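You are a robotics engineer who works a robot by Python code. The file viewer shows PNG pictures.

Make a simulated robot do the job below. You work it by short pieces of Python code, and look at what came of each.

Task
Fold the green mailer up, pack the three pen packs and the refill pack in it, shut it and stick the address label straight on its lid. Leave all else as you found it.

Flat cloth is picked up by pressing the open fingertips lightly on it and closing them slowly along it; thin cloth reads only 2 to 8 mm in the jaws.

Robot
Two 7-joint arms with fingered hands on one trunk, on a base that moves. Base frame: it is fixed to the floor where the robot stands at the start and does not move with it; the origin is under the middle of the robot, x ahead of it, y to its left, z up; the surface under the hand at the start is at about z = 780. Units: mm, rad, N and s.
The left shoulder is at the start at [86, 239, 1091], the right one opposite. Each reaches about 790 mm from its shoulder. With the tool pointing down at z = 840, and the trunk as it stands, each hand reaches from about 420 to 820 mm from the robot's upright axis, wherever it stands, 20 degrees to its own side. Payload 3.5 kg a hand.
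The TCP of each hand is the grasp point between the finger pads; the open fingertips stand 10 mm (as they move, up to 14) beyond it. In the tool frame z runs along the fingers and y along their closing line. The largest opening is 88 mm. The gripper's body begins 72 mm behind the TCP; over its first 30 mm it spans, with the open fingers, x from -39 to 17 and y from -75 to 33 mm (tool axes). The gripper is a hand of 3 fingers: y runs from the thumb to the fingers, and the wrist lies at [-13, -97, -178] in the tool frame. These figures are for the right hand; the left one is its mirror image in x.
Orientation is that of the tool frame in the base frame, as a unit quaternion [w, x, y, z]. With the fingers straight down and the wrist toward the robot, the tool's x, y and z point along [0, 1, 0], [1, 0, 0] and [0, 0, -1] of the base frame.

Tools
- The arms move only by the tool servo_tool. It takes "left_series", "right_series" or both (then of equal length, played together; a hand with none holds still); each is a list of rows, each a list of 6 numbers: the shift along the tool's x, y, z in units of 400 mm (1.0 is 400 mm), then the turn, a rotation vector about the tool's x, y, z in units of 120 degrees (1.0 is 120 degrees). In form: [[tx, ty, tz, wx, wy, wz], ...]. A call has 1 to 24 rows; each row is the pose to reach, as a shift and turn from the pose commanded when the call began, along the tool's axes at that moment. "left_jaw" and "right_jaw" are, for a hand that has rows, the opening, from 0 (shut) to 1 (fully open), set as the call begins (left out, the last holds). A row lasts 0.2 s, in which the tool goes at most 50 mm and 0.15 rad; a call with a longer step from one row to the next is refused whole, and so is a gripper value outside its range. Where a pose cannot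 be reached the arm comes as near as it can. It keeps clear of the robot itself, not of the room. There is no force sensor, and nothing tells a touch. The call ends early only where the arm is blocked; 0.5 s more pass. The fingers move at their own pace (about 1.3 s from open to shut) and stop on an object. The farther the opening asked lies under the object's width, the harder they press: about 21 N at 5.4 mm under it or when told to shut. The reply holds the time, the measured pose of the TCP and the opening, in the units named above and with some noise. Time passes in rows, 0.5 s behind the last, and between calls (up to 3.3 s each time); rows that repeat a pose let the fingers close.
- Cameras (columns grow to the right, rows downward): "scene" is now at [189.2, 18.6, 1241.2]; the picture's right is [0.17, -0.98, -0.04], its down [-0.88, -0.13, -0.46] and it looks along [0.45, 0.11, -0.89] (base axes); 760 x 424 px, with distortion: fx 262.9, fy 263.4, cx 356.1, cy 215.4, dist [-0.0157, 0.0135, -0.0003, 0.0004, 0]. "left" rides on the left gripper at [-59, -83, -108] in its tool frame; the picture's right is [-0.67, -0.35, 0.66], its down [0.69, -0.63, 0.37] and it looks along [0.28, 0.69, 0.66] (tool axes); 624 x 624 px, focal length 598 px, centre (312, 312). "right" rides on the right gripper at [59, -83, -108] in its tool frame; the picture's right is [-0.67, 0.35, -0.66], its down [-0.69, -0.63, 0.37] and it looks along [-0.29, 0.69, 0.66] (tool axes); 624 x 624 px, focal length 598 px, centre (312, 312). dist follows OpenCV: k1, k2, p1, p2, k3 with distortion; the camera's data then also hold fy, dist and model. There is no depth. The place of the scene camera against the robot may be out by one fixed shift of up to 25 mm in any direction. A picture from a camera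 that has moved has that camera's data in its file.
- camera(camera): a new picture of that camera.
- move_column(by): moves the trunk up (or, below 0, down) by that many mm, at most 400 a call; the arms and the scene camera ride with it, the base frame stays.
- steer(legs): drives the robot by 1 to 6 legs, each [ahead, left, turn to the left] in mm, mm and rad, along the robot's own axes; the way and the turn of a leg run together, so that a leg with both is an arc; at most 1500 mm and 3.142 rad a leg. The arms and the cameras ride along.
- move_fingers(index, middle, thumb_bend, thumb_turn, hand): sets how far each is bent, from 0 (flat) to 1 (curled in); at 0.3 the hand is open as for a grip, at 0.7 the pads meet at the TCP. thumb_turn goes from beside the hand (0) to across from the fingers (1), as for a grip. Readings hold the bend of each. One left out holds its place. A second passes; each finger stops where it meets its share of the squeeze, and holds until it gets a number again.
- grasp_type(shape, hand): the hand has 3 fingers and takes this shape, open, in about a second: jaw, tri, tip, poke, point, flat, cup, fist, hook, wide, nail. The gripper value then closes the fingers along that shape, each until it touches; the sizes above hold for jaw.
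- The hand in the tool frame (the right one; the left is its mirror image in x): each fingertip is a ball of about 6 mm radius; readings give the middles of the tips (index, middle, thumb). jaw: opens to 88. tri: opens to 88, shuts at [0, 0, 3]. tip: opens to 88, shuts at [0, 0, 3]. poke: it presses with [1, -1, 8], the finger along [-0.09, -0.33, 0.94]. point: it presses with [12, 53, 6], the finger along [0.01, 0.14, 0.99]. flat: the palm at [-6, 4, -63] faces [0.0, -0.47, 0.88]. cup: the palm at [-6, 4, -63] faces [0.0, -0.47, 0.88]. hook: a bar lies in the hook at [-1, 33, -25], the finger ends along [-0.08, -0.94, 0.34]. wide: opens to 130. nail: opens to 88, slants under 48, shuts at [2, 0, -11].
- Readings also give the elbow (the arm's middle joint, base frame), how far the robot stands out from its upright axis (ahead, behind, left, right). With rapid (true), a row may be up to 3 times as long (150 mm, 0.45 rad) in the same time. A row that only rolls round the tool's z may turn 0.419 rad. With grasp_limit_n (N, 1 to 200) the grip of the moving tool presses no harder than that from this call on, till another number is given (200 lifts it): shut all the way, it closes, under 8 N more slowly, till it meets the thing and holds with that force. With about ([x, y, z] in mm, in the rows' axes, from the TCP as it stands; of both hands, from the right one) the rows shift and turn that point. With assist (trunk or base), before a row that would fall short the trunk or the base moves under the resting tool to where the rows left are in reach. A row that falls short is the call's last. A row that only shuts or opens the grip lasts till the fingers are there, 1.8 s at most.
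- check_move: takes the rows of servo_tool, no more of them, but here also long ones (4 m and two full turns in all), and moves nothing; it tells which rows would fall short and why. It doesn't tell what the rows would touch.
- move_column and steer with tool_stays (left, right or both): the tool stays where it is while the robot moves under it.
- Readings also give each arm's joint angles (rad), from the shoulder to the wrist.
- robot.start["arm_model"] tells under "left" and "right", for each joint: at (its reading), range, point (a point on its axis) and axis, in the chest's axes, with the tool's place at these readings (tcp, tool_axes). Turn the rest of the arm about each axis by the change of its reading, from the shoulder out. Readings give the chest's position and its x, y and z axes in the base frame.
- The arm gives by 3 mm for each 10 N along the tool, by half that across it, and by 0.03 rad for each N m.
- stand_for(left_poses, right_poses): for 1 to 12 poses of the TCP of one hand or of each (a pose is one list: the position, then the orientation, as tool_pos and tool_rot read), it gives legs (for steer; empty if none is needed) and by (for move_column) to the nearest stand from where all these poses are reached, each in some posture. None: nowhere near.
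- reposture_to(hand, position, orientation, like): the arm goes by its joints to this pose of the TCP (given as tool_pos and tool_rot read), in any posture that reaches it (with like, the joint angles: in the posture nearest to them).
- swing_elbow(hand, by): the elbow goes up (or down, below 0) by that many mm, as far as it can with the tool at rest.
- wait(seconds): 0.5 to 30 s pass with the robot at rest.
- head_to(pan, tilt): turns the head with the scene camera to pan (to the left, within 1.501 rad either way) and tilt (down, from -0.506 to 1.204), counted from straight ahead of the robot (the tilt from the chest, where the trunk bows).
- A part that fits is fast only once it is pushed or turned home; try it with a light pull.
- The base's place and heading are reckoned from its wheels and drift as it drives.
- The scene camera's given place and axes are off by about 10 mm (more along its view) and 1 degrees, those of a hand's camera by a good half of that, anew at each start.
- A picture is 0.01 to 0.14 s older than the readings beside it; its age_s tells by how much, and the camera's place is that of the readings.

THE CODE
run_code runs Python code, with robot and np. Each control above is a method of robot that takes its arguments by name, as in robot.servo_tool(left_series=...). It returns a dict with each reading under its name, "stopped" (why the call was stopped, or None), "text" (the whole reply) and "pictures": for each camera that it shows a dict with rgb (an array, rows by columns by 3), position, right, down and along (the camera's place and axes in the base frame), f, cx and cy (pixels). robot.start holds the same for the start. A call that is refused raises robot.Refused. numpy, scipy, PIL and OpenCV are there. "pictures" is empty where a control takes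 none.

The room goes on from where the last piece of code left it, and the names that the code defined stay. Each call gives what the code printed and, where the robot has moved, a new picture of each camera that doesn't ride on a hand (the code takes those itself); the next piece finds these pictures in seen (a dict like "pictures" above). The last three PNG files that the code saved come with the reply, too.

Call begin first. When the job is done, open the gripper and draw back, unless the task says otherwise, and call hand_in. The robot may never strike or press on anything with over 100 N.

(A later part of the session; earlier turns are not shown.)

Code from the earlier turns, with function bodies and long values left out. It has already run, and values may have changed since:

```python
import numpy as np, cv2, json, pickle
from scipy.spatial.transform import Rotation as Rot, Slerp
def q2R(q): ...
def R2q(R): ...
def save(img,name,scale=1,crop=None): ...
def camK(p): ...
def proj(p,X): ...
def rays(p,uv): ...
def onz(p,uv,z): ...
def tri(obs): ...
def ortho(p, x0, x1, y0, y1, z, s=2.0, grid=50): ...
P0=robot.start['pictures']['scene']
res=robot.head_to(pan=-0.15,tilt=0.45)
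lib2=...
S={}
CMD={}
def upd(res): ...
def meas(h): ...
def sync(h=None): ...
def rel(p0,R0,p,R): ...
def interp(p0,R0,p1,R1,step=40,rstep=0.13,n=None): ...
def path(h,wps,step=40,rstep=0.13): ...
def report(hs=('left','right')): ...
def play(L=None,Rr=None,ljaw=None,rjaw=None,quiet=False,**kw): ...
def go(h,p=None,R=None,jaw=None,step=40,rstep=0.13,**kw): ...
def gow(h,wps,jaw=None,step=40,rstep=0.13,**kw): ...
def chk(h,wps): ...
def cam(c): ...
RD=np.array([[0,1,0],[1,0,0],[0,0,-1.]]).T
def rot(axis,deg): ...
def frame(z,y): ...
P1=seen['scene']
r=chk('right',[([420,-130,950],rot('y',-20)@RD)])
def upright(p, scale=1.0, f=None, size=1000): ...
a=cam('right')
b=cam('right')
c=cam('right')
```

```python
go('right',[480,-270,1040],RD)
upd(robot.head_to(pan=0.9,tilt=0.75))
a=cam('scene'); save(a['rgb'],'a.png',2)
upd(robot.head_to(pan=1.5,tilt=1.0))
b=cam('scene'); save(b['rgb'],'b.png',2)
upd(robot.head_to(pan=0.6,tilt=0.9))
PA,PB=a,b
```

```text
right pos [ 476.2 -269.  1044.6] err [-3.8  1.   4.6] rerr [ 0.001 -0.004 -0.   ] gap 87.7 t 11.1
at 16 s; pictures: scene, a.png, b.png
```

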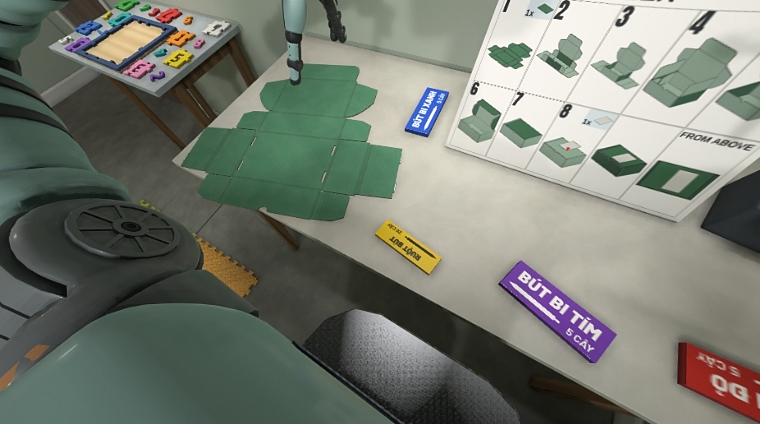

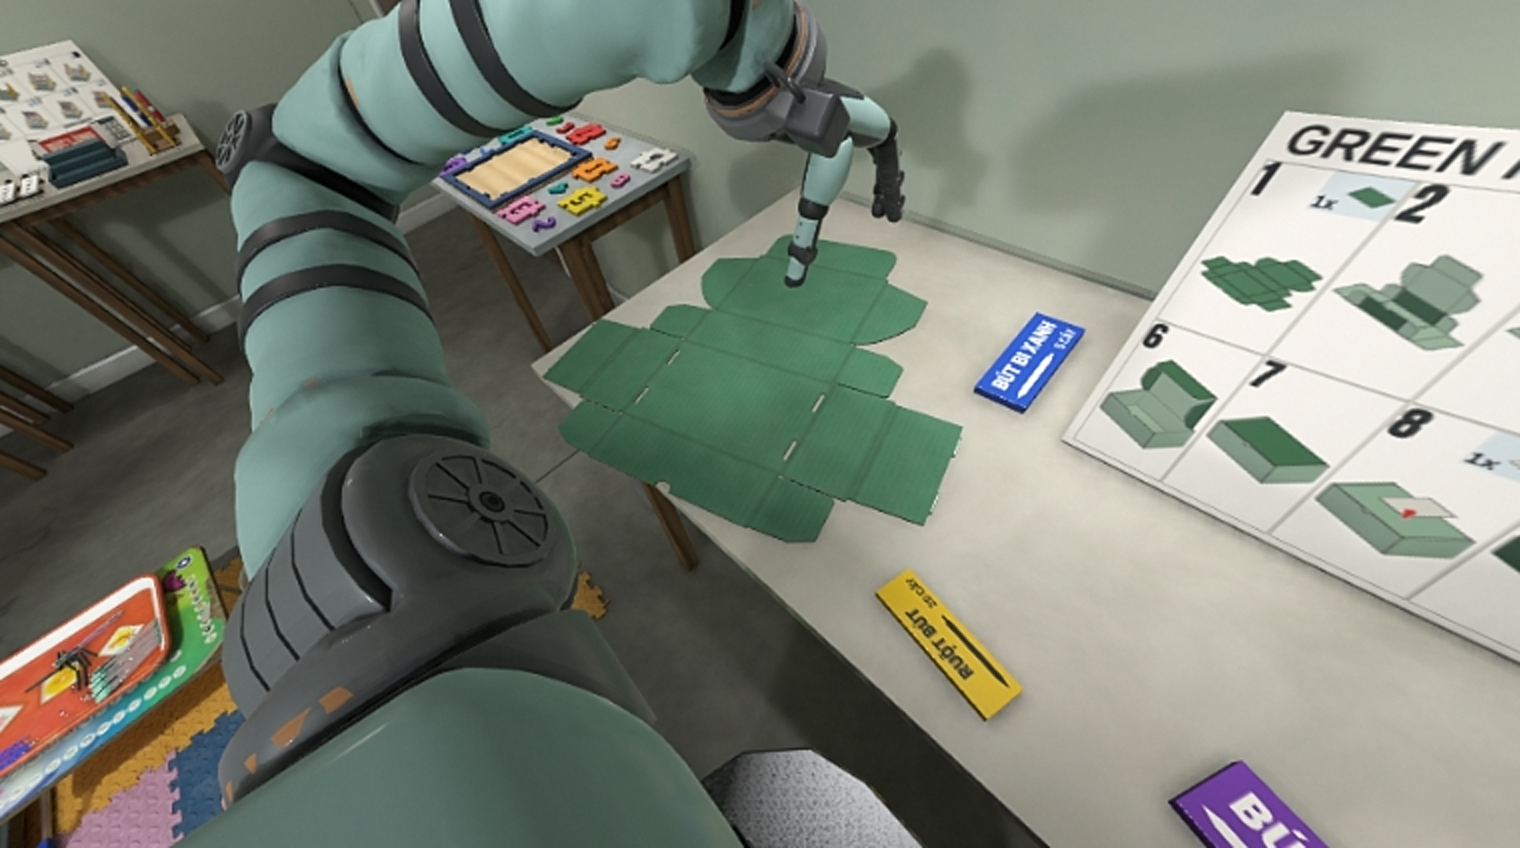

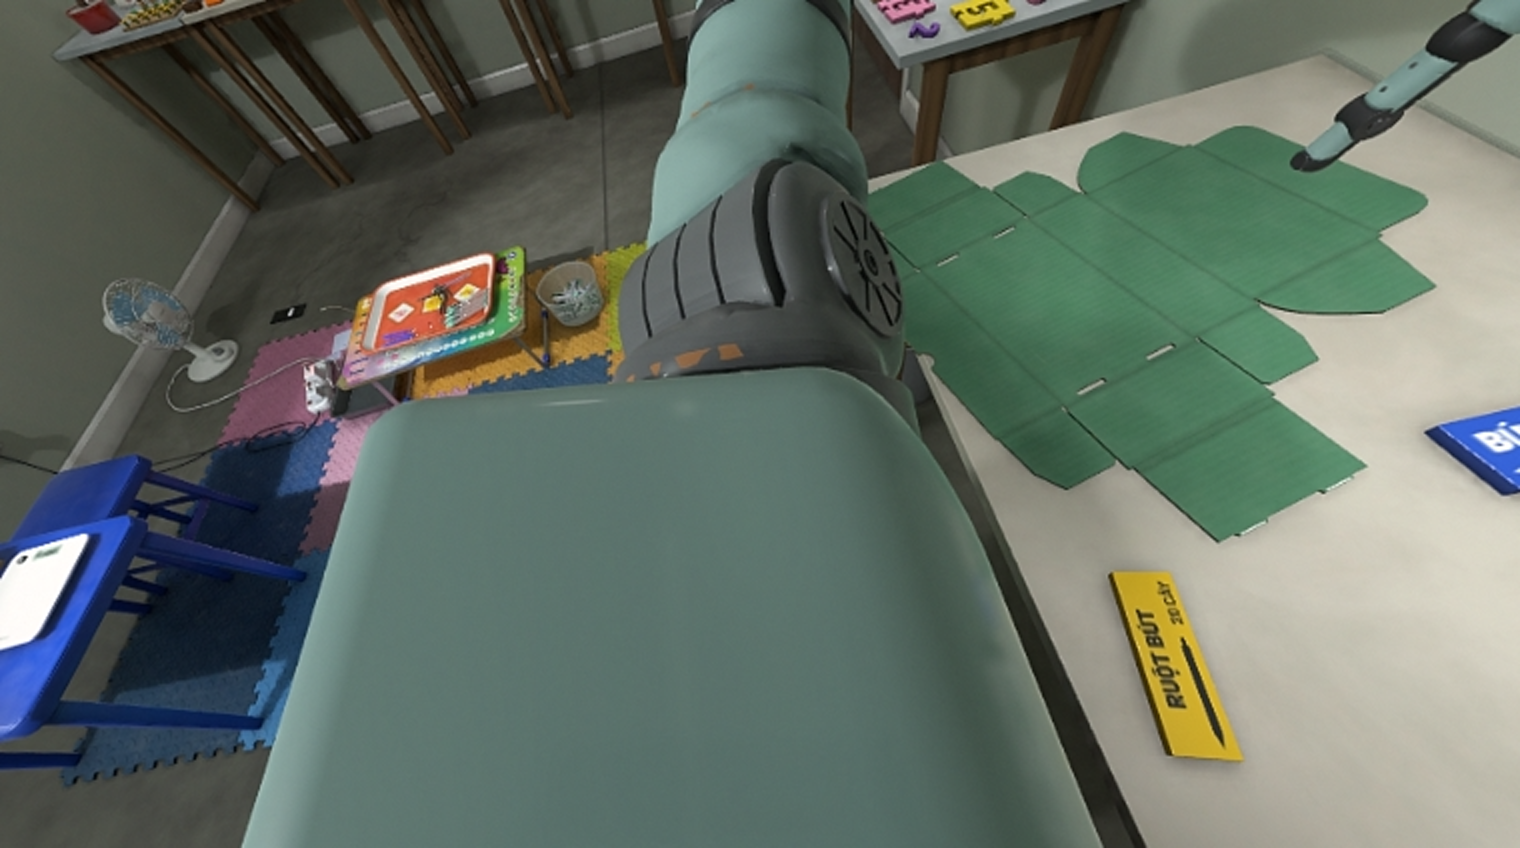

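```python
ims=[ortho(p,-1200,900,-700,1900,0,0.3,grid=200) for p in (P0,PA,PB)]
save(np.hstack(ims[:2]),'a.png'); save(ortho(PB,-1400,900,-400,2200,0,0.5,grid=200),'b.png')
```

```text
at 16 s; pictures: a.png, b.png
```

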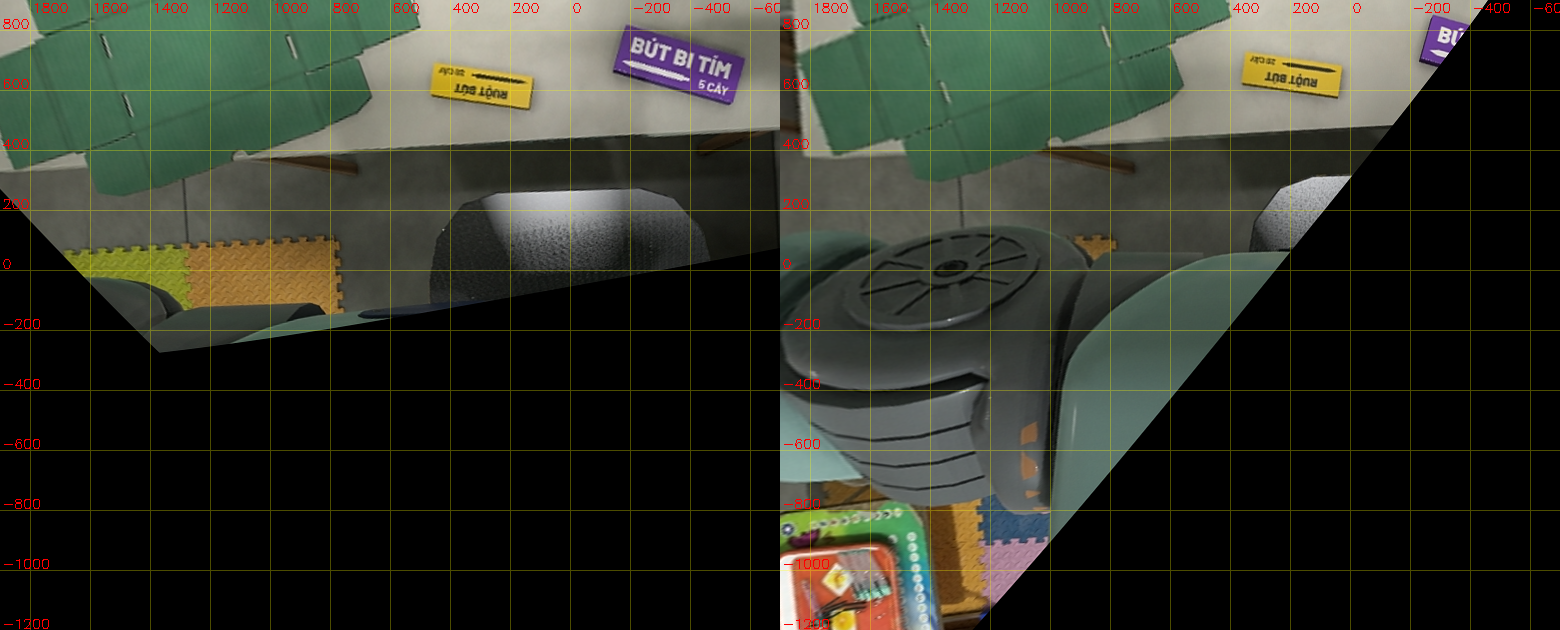

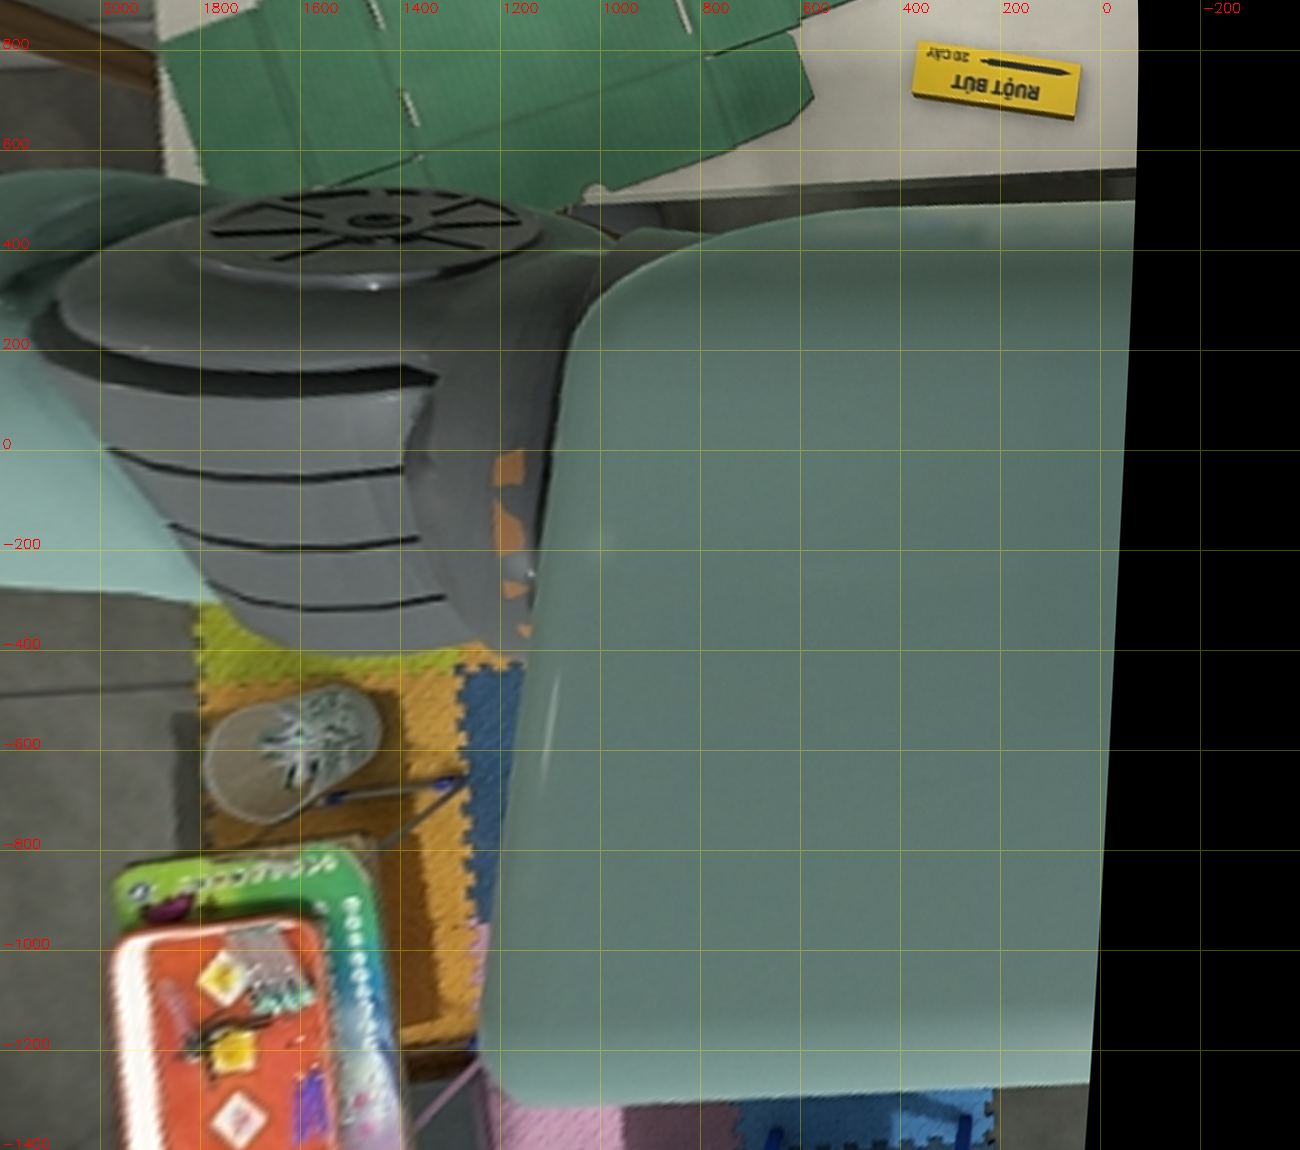

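```python
res=upd(robot.steer(legs=[[-140,0,0],[0,380,0]]))
print(res['text'])
sync()
upd(robot.head_to(pan=0.1,tilt=0.8))
```

```text
time: 19.5
left_tool_pos: [272.1, 679.4, 1058.4]
left_tool_rot: [-0.001, 0.708, 0.706, -0.002]
left_finger_gap: 87.5
left_shape: jaw
left_bend: [0.3, 0.3, 0.3, 0.97]
left_fingertips: [[-4.9, 49.1, 2.1], [8.9, 50.1, 3.2], [-0.3, -50.1, 0.7]]
left_joint angles: [0.796, 1.716, -0.023, 2.351, 2.08, -1.772, 1.546]
left_elbow: [11.7, 915.1, 1152.4]
right_tool_pos: [333.4, 119.4, 1043.6]
right_tool_rot: [0.001, 0.708, 0.706, 0.002]
right_finger_gap: 87.7
right_shape: jaw
right_bend: [0.3, 0.3, 0.3, 0.97]
right_fingertips: [[4.8, 49.3, 2.7], [-9.6, 50.2, 2.5], [-0.2, -50.7, 0.5]]
right_joint angles: [1.81, 1.686, -1.25, 2.236, 1.855, -1.489, 1.485]
right_elbow: [49.6, -113.7, 1202.0]
trunk travel left (down, up): [-175.0, 280.0]
robot x, y, heading: [-145.6, 388.7, -0.002]
stands out: [541.0, 250.0, 594.0, 573.0]
chest position: [-109.1, 388.7, 1094.3]
chest axes: [[0.9782, -0.0014, -0.2076], [0.0012, 1.0, -0.001], [0.2076, 0.0007, 0.9782]]
head pan, tilt: [0.6, 0.901]
at 21 s; pictures: scene
```

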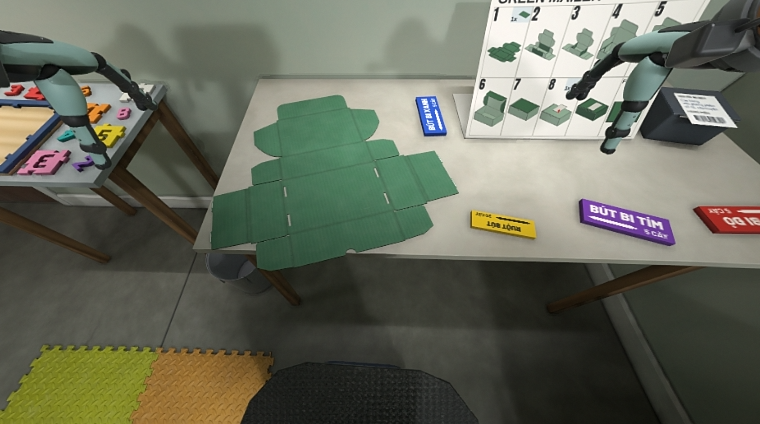

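```python
def shot(h):
    upd(robot.wait(seconds=0.5))
    p=cam(h); p['tp'],p['tR']=meas(h); p['hand']=h
    return p
CL=[]
posesL=[([350,620,960],RD),([380,520,940],rot('y',20)@RD),([450,600,930],rot('z',-35)@rot('y',20)@RD),([520,640,950],rot('y',25)@RD),([330,600,900],rot('z',-30)@rot('y',25)@RD),([420,480,900],rot('z',-50)@rot('y',10)@RD)]
posesR=[([350,250,960],RD),([380,400,940],rot('y',20)@RD),([450,300,930],rot('z',35)@rot('y',20)@RD),([520,330,950],rot('y',25)@RD),([330,280,900],rot('z',30)@rot('y',25)@RD),([420,380,900],rot('z',50)@rot('y',10)@RD)]
chk('left',posesL); chk('right',posesR)
```

```text
every row is in reach
left fingertips at the last pose, as now bent (base frame): [[446.0, 439.0, 890.0], [457.0, 448.0, 889.0], [387.0, 517.0, 908.0]]
every row is in reach
right fingertips at the last pose, as now bent (base frame): [[447.0, 418.0, 889.0], [459.0, 410.0, 888.0], [389.0, 340.0, 908.0]]
at 21 s; pictures: scene
```

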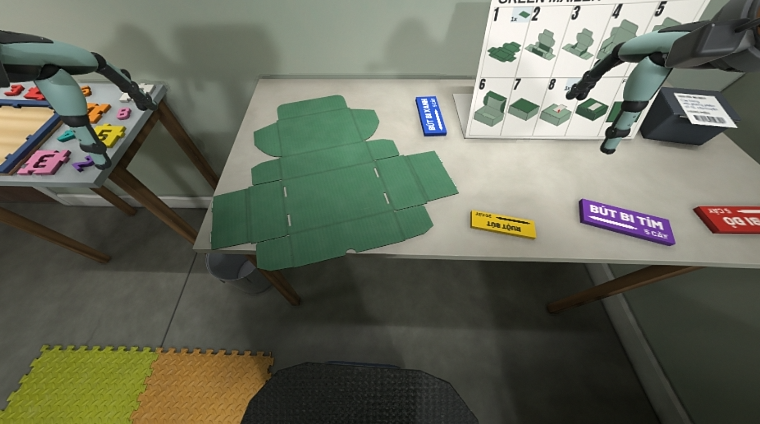

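```python
SC=[seen['scene']]
JOINTS=[]
for p,R in posesL:
    go('left',p,R); CL.append(shot('left')); JOINTS.append(dict(S))
go('left',[300,700,1000],RD)
for p,R in posesR:
    go('right',p,R); CL.append(shot('right')); JOINTS.append(dict(S))
go('right',[330,120,1000],RD)
def mont(ims,n=3):
    ims=list(ims)
    while len(ims)%n: ims.append(np.zeros_like(ims[0]))
    return np.vstack([np.hstack(ims[i:i+n]) for i in range(0,len(ims),n)])
save(mont([p['rgb'] for p in CL[:6]]),'a.png'); save(mont([p['rgb'] for p in CL[6:]]),'b.png')
```

```text
left pos [349.9 619.8 961.8] err [-0.1 -0.2  1.8] rerr [-0.     0.003 -0.003] gap 87.5 t 22.8
left pos [377.9 518.2 943. ] err [-2.1 -1.8  3. ] rerr [ 0.004  0.002 -0.002] gap 87.5 t 24.4
left pos [448.5 599.9 930.4] err [-1.5 -0.1  0.4] rerr [ 0.001  0.002 -0.002] gap 87.5 t 26.4
left pos [519.5 638.6 952.8] err [-0.5 -1.4  2.8] rerr [ 0.    -0.006 -0.   ] gap 87.5 t 28.9
left pos [328.6 599.9 901.7] err [-1.4 -0.1  1.7] rerr [-0.003 -0.003  0.004] gap 87.5 t 31.1
left pos [418.9 478.  901.3] err [-1.1 -2.   1.3] rerr [0.002 0.001 0.001] gap 87.5 t 33.4
left pos [300.7 697.6 999.4] err [ 0.7 -2.4 -0.6] rerr [-0.003 -0.006 -0.001] gap 87.5 t 35.8
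right pos [348.9 250.8 960.1] err [-1.1  0.8  0.1] rerr [ 0.001 -0.004 -0.003] gap 87.7 t 37.6
right pos [379.7 397.1 940.7] err [-0.3 -2.9  0.7] rerr [-0.002  0.005 -0.003] gap 87.7 t 39.5
right pos [448.7 298.8 930.1] err [-1.3 -1.2  0.1] rerr [0.    0.004 0.001] gap 87.7 t 41.5
right pos [520.1 326.4 949. ] err [ 0.1 -3.6 -1. ] rerr [-0.003 -0.    -0.001] gap 87.7 t 44.1
right pos [330.  277.  900.7] err [ 0.  -3.   0.7] rerr [-0.001 -0.003 -0.004] gap 87.7 t 46.3
right pos [421.4 377.6 898.4] err [ 1.4 -2.4 -1.6] rerr [-0.002  0.001 -0.001] gap 87.7 t 48.7
right pos [330.8 116.6 999.2] err [ 0.8 -3.4 -0.8] rerr [-0.     0.003  0.003] gap 87.7 t 51.9
at 52 s; pictures: scene, a.png, b.png
```

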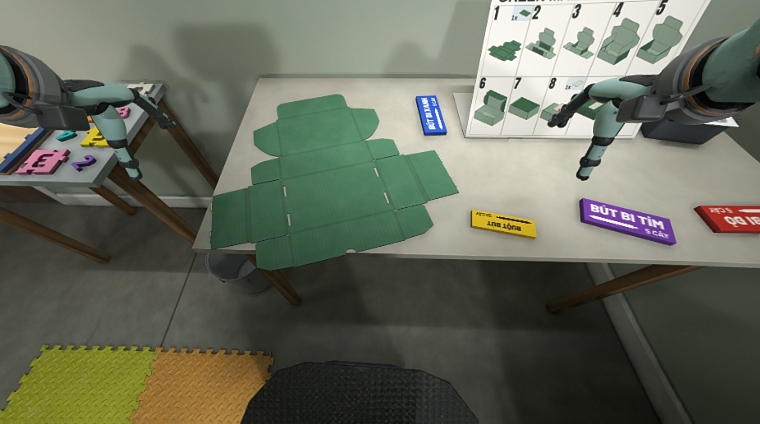

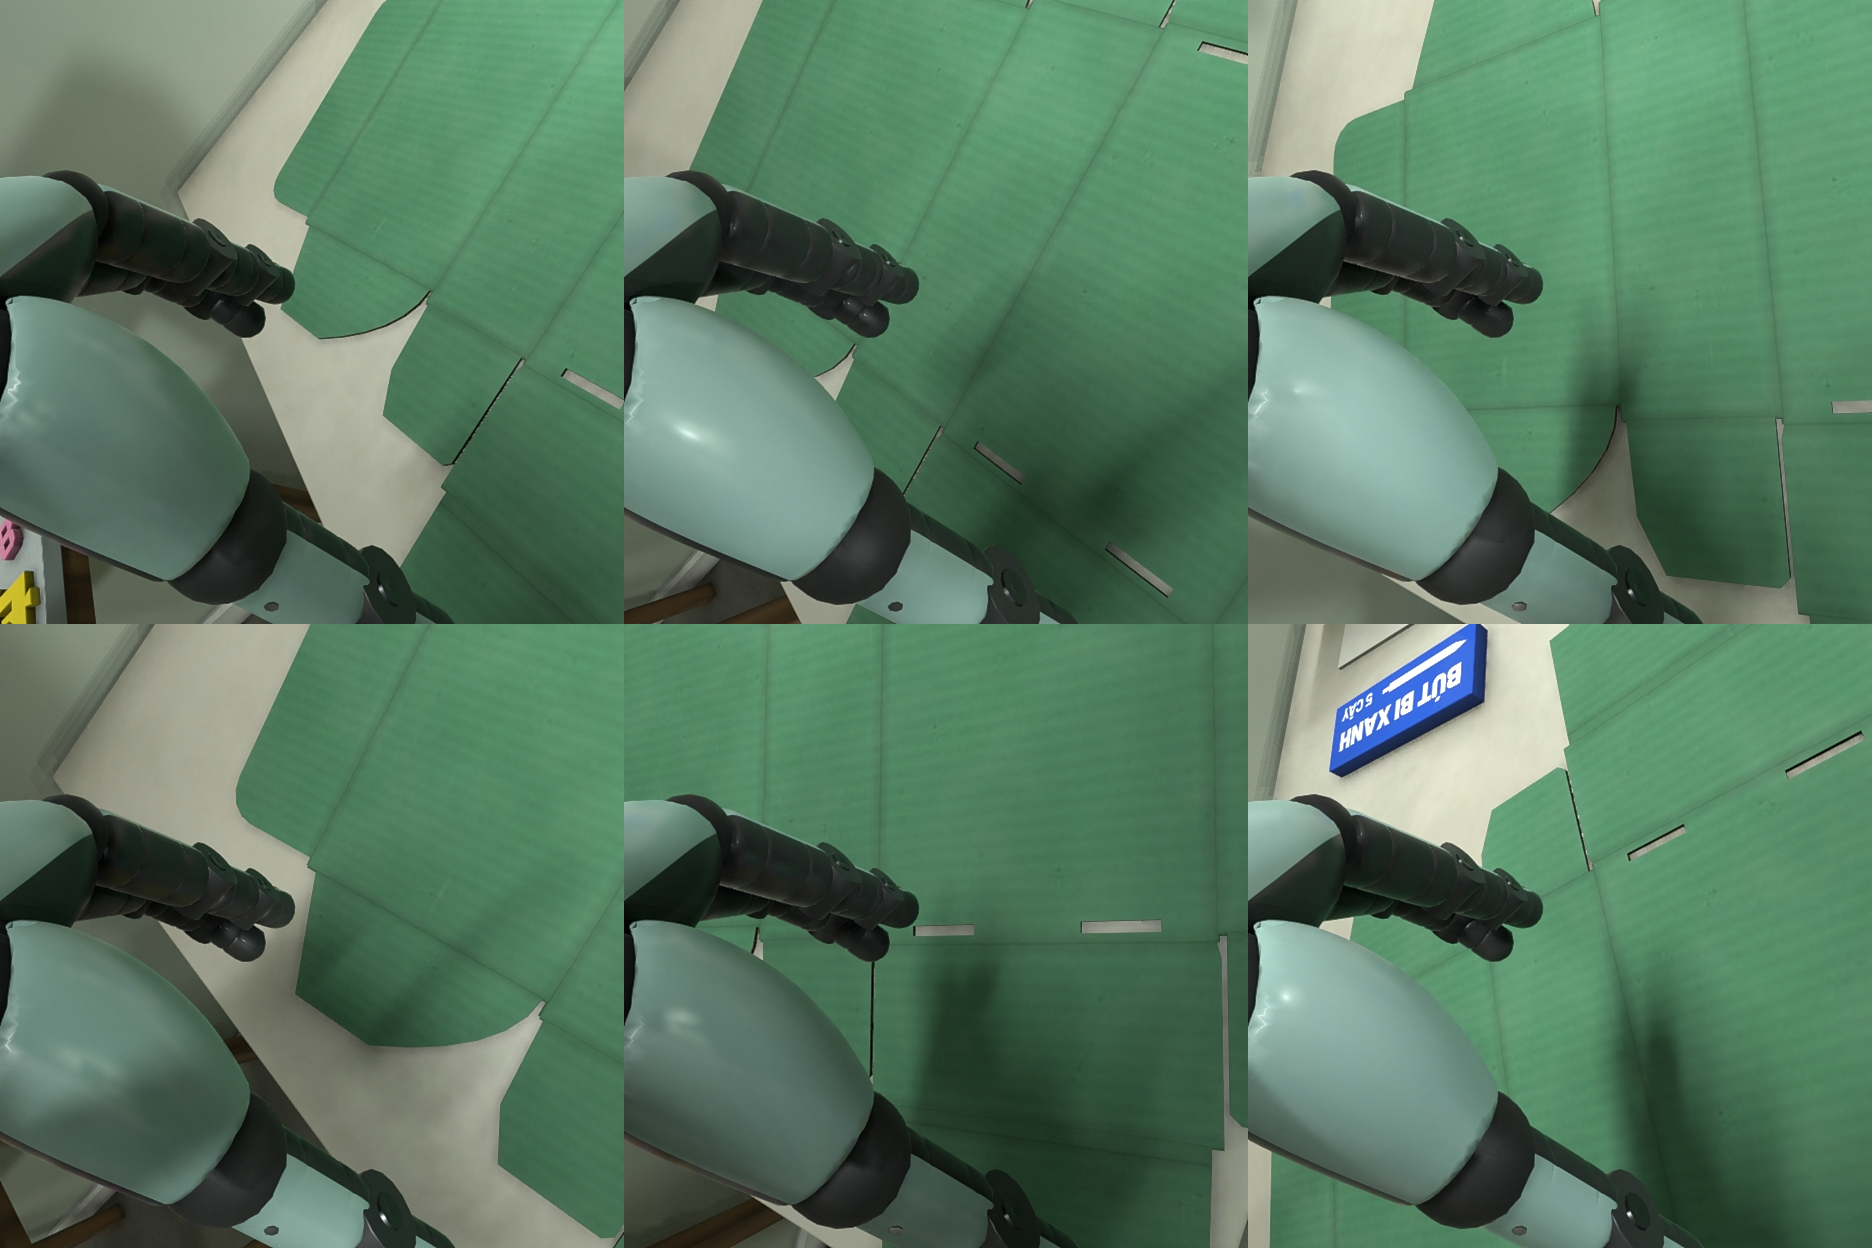

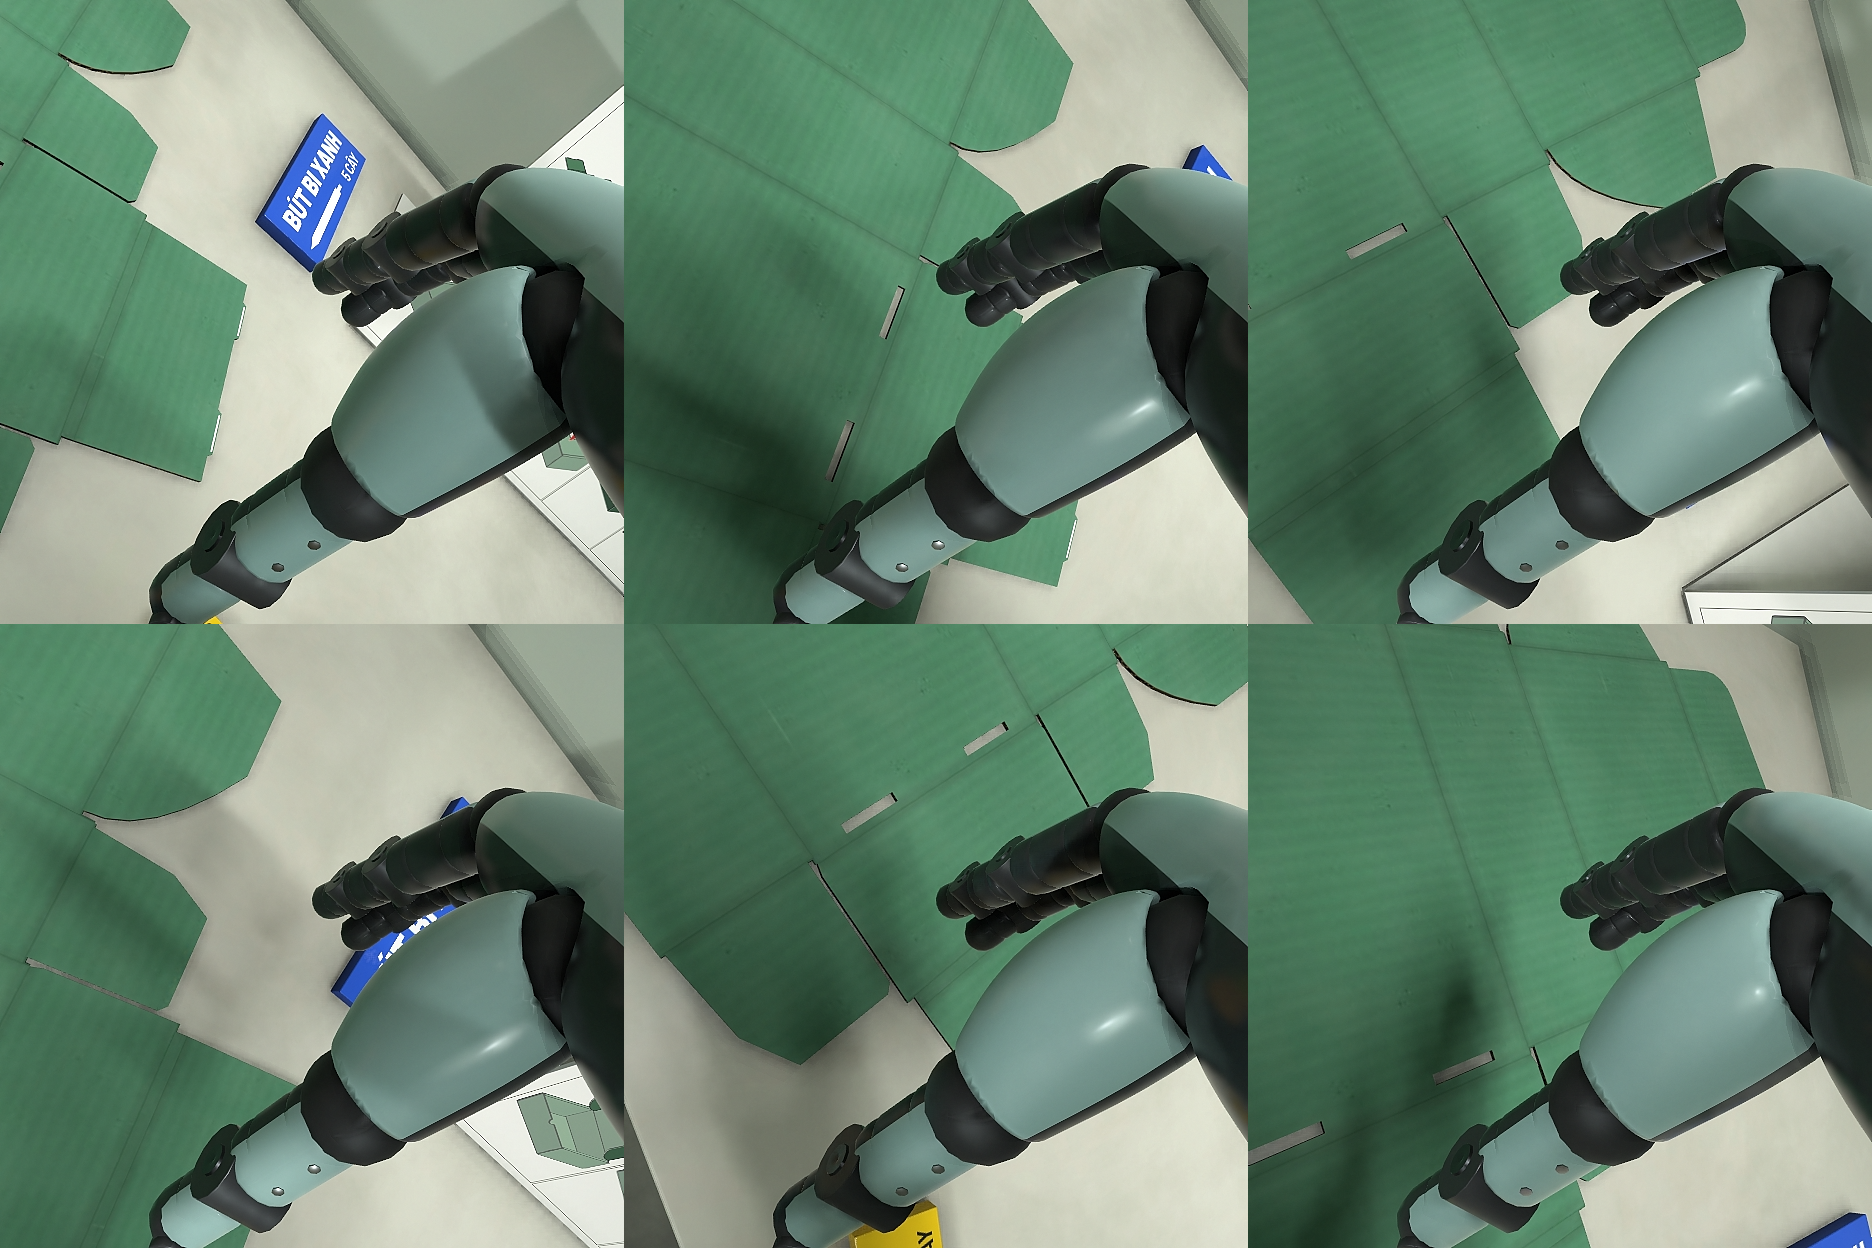

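```python
from scipy.optimize import least_squares
OB={
0:{'Lw2':(320,338),'LeA':(391,366),'LeB':(384,414),'Lst':(441,488),'Ls1a':(567,369),'Ls1b':(562,376)},
1:{'Ls1a':(354,442),'Ls1b':(350,448),'Ls1c':(399,479),'Ls1d':(395,485),'Ls2a':(486,543),'Ls2b':(481,549),'Ls2c':(549,591),'Ls2d':(545,598),'Rs1b':(578,42),'Rs1a':(574,50)},
2:{'LeA':(389,517),'LeB':(419,575),'Lst':(550,614),'Ls1a':(584,402),'Ls1b':(585,413),'Rlf':(157,92)},
3:{'Lw1':(296,369),'Lw2':(369,421),'LeA':(500,481),'LeB':(498,539),'Llf':(308,243)},
4:{'Ls1a':(290,302),'Ls1b':(290,312),'Ls1c':(350,301),'Ls1d':(350,311),'Ls2a':(457,298),'Ls2b':(457,309),'Ls2c':(537,295),'Ls2d':(537,307),'Lstf':(600,526)},
5:{'ReB':(244,186),'Rst':(316,125),'Rr1':(302,18),'Rs1b':(380,230),'Rs1a':(382,237),'Rs1d':(435,201),'Rs1c':(437,208),'Rs2b':(538,148),'Rs2a':(541,155),'Rs2d':(612,108),'Rs2c':(615,116)},
6:{'Rw1':(189,27),'Rw2':(174,65),'ReA':(130,111),'ReB':(157,148),'Rst':(146,215),'Rr1':(246,286),'Rr2':(202,480),'Rstf':(58,442)},
7:{'Rw1':(449,64),'Rw2':(432,121),'Rs1a':(274,286),'Rs1b':(281,289),'Rs1c':(255,336),'Rs1d':(263,339),'Rs2a':(222,420),'Rs2b':(230,423),'Rs2c':(201,478),'Rs2d':(208,482),'Rr2':(434,586)},
8:{'Rs1a':(154,224),'Rs1b':(159,232),'Rs1c':(98,250),'Rs1d':(102,260),'Rst':(271,349),'Rlf':(451,75)},
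9:{'Rw1':(281,77),'Rw2':(248,151),'ReA':(175,251),'ReB':(207,293),'Rst':(179,401)},
10:{'Rs1a':(380,98),'Rs1b':(384,106),'Rs1c':(339,123),'Rs1d':(344,132),'Rs2a':(268,169),'Rs2b':(273,177),'Rs2c':(217,200),'Rs2d':(223,209),'ReB':(530,155),'ReA':(523,107),'Rstf':(283,378),'Rw2':(591,80)},
11:{'Ls1b':(0,0),'Rs1a':(243,427),'Rs1b':(247,436),'Rs1c':(185,450),'Rs1d':(189,461),'Rs2a':(72,497),'Rs2b':(76,508),'Llf':(418,38)},
}
del OB[11]['Ls1b']
def green(rgb):
    f=rgb.astype(np.float32); return (f[...,1]-f[...,0])
# camera mount as given, in tool frame
def mount(p):
    K,d,R,c=camK(p); return p['tR'].T@(c-p['tp']), p['tR'].T@R.T
for i in (0,1,6,7): print(mount(CL[i])[0])
def corr_hand(p,x):
    K,d,R,c=camK(p)
    R2=Rot.from_rotvec(x[3:6]).as_matrix()@R
    q=dict(p); q['position']=c+R.T@x[:3]; q['right'],q['down'],q['along']=R2
    return q
names=sorted({n for o in OB.values() for n in o})
X0={n:np.mean([onz(CL[i],o[n],781)[0] for i,o in OB.items() if n in o],axis=0) for n in names}
def unpack(x):
    return x[:6],x[6:12],x[12],x[13:13+2*len(names)].reshape(-1,2),x[13+2*len(names):].reshape(-1,6)
def resid(x):
    a,b,z,P,dp=unpack(x); r=[]
    for i,o in OB.items():
        q=corr_hand(corr_hand(CL[i],a if i<6 else b),dp[i])
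        X=np.array([[*P[names.index(n)],z] for n in o])
        r.append((proj(q,X)-np.array(list(o.values()))).ravel())
    sg=np.array([5,5,5,.01,.01,.01])
    r+= [a/sg,b/sg,(dp/np.array([.4,.4,.4,.0015,.0015,.0015])).ravel()]
    return np.concatenate(r)
x0=np.r_[np.zeros(12),781,np.array([X0[n][:2] for n in names]).ravel(),np.zeros(72)]
sol=least_squares(resid,x0,loss='soft_l1',x_scale='jac')
a,b,z,P,dp=unpack(sol.x); print(a,b,z); rr=resid(sol.x); print(np.sqrt(np.mean(rr**2)),np.abs(rr).max())
C=np.linalg.inv(sol.jac.T@sol.jac); print(np.sqrt(np.diag(C))[:15])
print(dp)
for n,p in zip(names,P): print(n,p.round(1))
```

```text
[ -58.235  -83.138 -106.765]
[ -57.3    -83.731 -107.833]
[  57.419  -82.702 -108.57 ]
[  59.749  -83.662 -108.13 ]
[ 3.58   1.678  7.689  0.01   0.007 -0.002] [ 3.732  4.514 -4.508  0.002  0.004 -0.001] 781.523628271625
0.551791010284623 3.125941829467365
[1.793 1.731 1.439 0.005 0.005 0.003 1.286 1.24  1.427 0.003 0.003 0.003 1.513 0.921 0.948]
[[-0.185 -0.003  0.1    0.     0.001  0.   ]
 [ 0.06  -0.137  0.363 -0.     0.     0.   ]
 [ 0.05  -0.122 -0.13  -0.    -0.     0.   ]
 [ 0.06   0.128 -0.061  0.001 -0.    -0.   ]
 [-0.184  0.294 -0.088  0.001  0.001 -0.   ]
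 [ 0.209 -0.103 -0.07  -0.    -0.002 -0.   ]
 [ 0.03  -0.081 -0.095 -0.001 -0.    -0.   ]
 [ 0.028  0.04   0.194  0.     0.     0.   ]
 [-0.128 -0.136  0.075 -0.     0.001 -0.   ]
 [ 0.035 -0.137 -0.001 -0.001 -0.    -0.   ]
 [ 0.023  0.032 -0.038  0.    -0.    -0.   ]
 [ 0.026  0.416 -0.147  0.001 -0.     0.   ]]
LeA [477.5 660.3]
LeB [457.8 679.3]
Llf [635.2 656.2]
Ls1a [407.8 585.3]
Ls1b [406.6 589.5]
Ls1c [378.8 576.6]
Ls1d [377.7 580.5]
Ls2a [333.4 561.4]
Ls2b [332.3 565.4]
Ls2c [304.2 551.7]
Ls2d [302.8 555.7]
Lst [402.1 671.7]
Lstf [258.6 625.3]
Lw1 [587.4 708.4]
Lw2 [538.8 693.1]
ReA [575.6 361.8]
ReB [570.8 333.9]
Rlf [700.6 457.3]
Rr1 [537.8 230.2]
Rr2 [409.1 187.7]
Rs1a [474.4 381.6]
Rs1b [475.9 377.5]
Rs1c [445.6 372.7]
Rs1d [447.1 368.1]
Rs2a [399.9 357.8]
Rs2b [401.3 353.8]
Rs2c [371.3 348.4]
Rs2d [372.4 344.2]
Rst [520.2 307.9]
Rstf [377.  261.6]
Rw1 [692.9 386.4]
Rw2 [645.3 370.4]
at 52 s; pictures: none, as the robot has not moved
```

```python
CAL={'left':a.copy(),'right':b.copy()}
PT={n:np.r_[p,z] for n,p in zip(names,P)}
Lc=np.mean([PT[n] for n in names if n.startswith('Ls') and n[2] in '12'],axis=0); Rc=np.mean([PT[n] for n in names if n.startswith('Rs') and n[2] in '12'],axis=0)
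C0=(Lc+Rc)/2; v=(Lc-Rc)/np.linalg.norm(Lc-Rc); u=np.array([v[1],-v[0],0]); B0=np.c_[u,v,[0,0,1]]
print(C0,np.degrees(np.arctan2(u[1],u[0])))
for n in names: print(n,(B0.T@(PT[n]-C0))[:2].round(1),end='; ')
def inframe(p,c,B):
    q=dict(p); q['position']=B.T@(np.array(p['position'])-c)
    for k in('right','down','along'): q[k]=B.T@np.array(p[k])
    return q
# hand masks
def handmask(ims):
    st=np.array([i.astype(np.float32) for i in ims]); 
    return st.std(axis=0).max(axis=2)
mL=np.zeros((624,624),np.uint8); cv2.fillPoly(mL,[np.array([(0,165),(90,165),(225,210),(300,265),(300,305),(265,345),(200,340),(260,455),(295,495),(400,545),(460,624),(0,624)])],1)
mR=np.zeros((624,624),np.uint8); cv2.fillPoly(mR,[np.array([(624,160),(500,155),(370,210),(305,260),(305,300),(340,335),(360,340),(320,420),(290,460),(200,500),(140,590),(140,624),(624,624)])],1)
acc=None
for i,p in enumerate(CL):
    q=inframe(corr_hand(corr_hand(p,CAL[p['hand']]),dp[i]),C0,B0)
    im=ortho(q,-170,380,-290,290,0,2.6,grid=0).astype(np.float32)
    q2=dict(q); q2['rgb']=np.repeat((255*(1-(mL if i<6 else mR)))[...,None],3,2).astype(np.uint8)
    w=(ortho(q2,-170,380,-290,290,0,2.6,grid=0)[...,:1]>250).astype(np.float32)
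    acc=(im*w,w) if acc is None else (acc[0]+im*w,acc[1]+w)
mos=(acc[0]/np.maximum(acc[1],1e-3)).astype(np.uint8)
save(mos,'a.png')
save(ortho(inframe(SC[0],C0,B0),-170,380,-290,290,0,2.0),'b.png')
```

```text
[389.464 466.875 781.524] 18.13448121735642
LeA [143.9 156.4]; LeB [131.1 180.6]; Llf [292.5 103.5]; Ls1a [ 54.3 106.9]; Ls1b [ 54.4 111.2]; Ls1c [ 24.  107.6]; Ls1d [ 24.2 111.7]; Ls2a [-23.9 107.3]; Ls2b [-23.6 111.4]; Ls2c [-54.6 107.1]; Ls2d [-54.7 111.3]; Lst [ 75.7 190.7]; Lstf [-75.  191.3]; Lw1 [263.3 167.9]; Lw2 [212.3 168.6]; ReA [ 144.2 -157.8]; ReB [ 130.9 -182.8]; Rlf [ 292.7 -106. ]; Rr1 [  67.3 -271.1]; Rr2 [ -68.3 -271.4]; Rs1a [  54.1 -107.5]; Rs1b [  54.3 -111.8]; Rs1c [  24.1 -107. ]; Rs1d [  24.  -111.8]; Rs2a [ -24.1 -106.9]; Rs2b [ -24.  -111.2]; Rs2c [ -54.1 -106.9]; Rs2d [ -54.4 -111.2]; Rst [  74.7 -191.8]; Rstf [ -75.8 -191.2]; Rw1 [ 263.4 -170.9]; Rw2 [ 213.1 -171.3];
at 52 s; pictures: a.png, b.png
```

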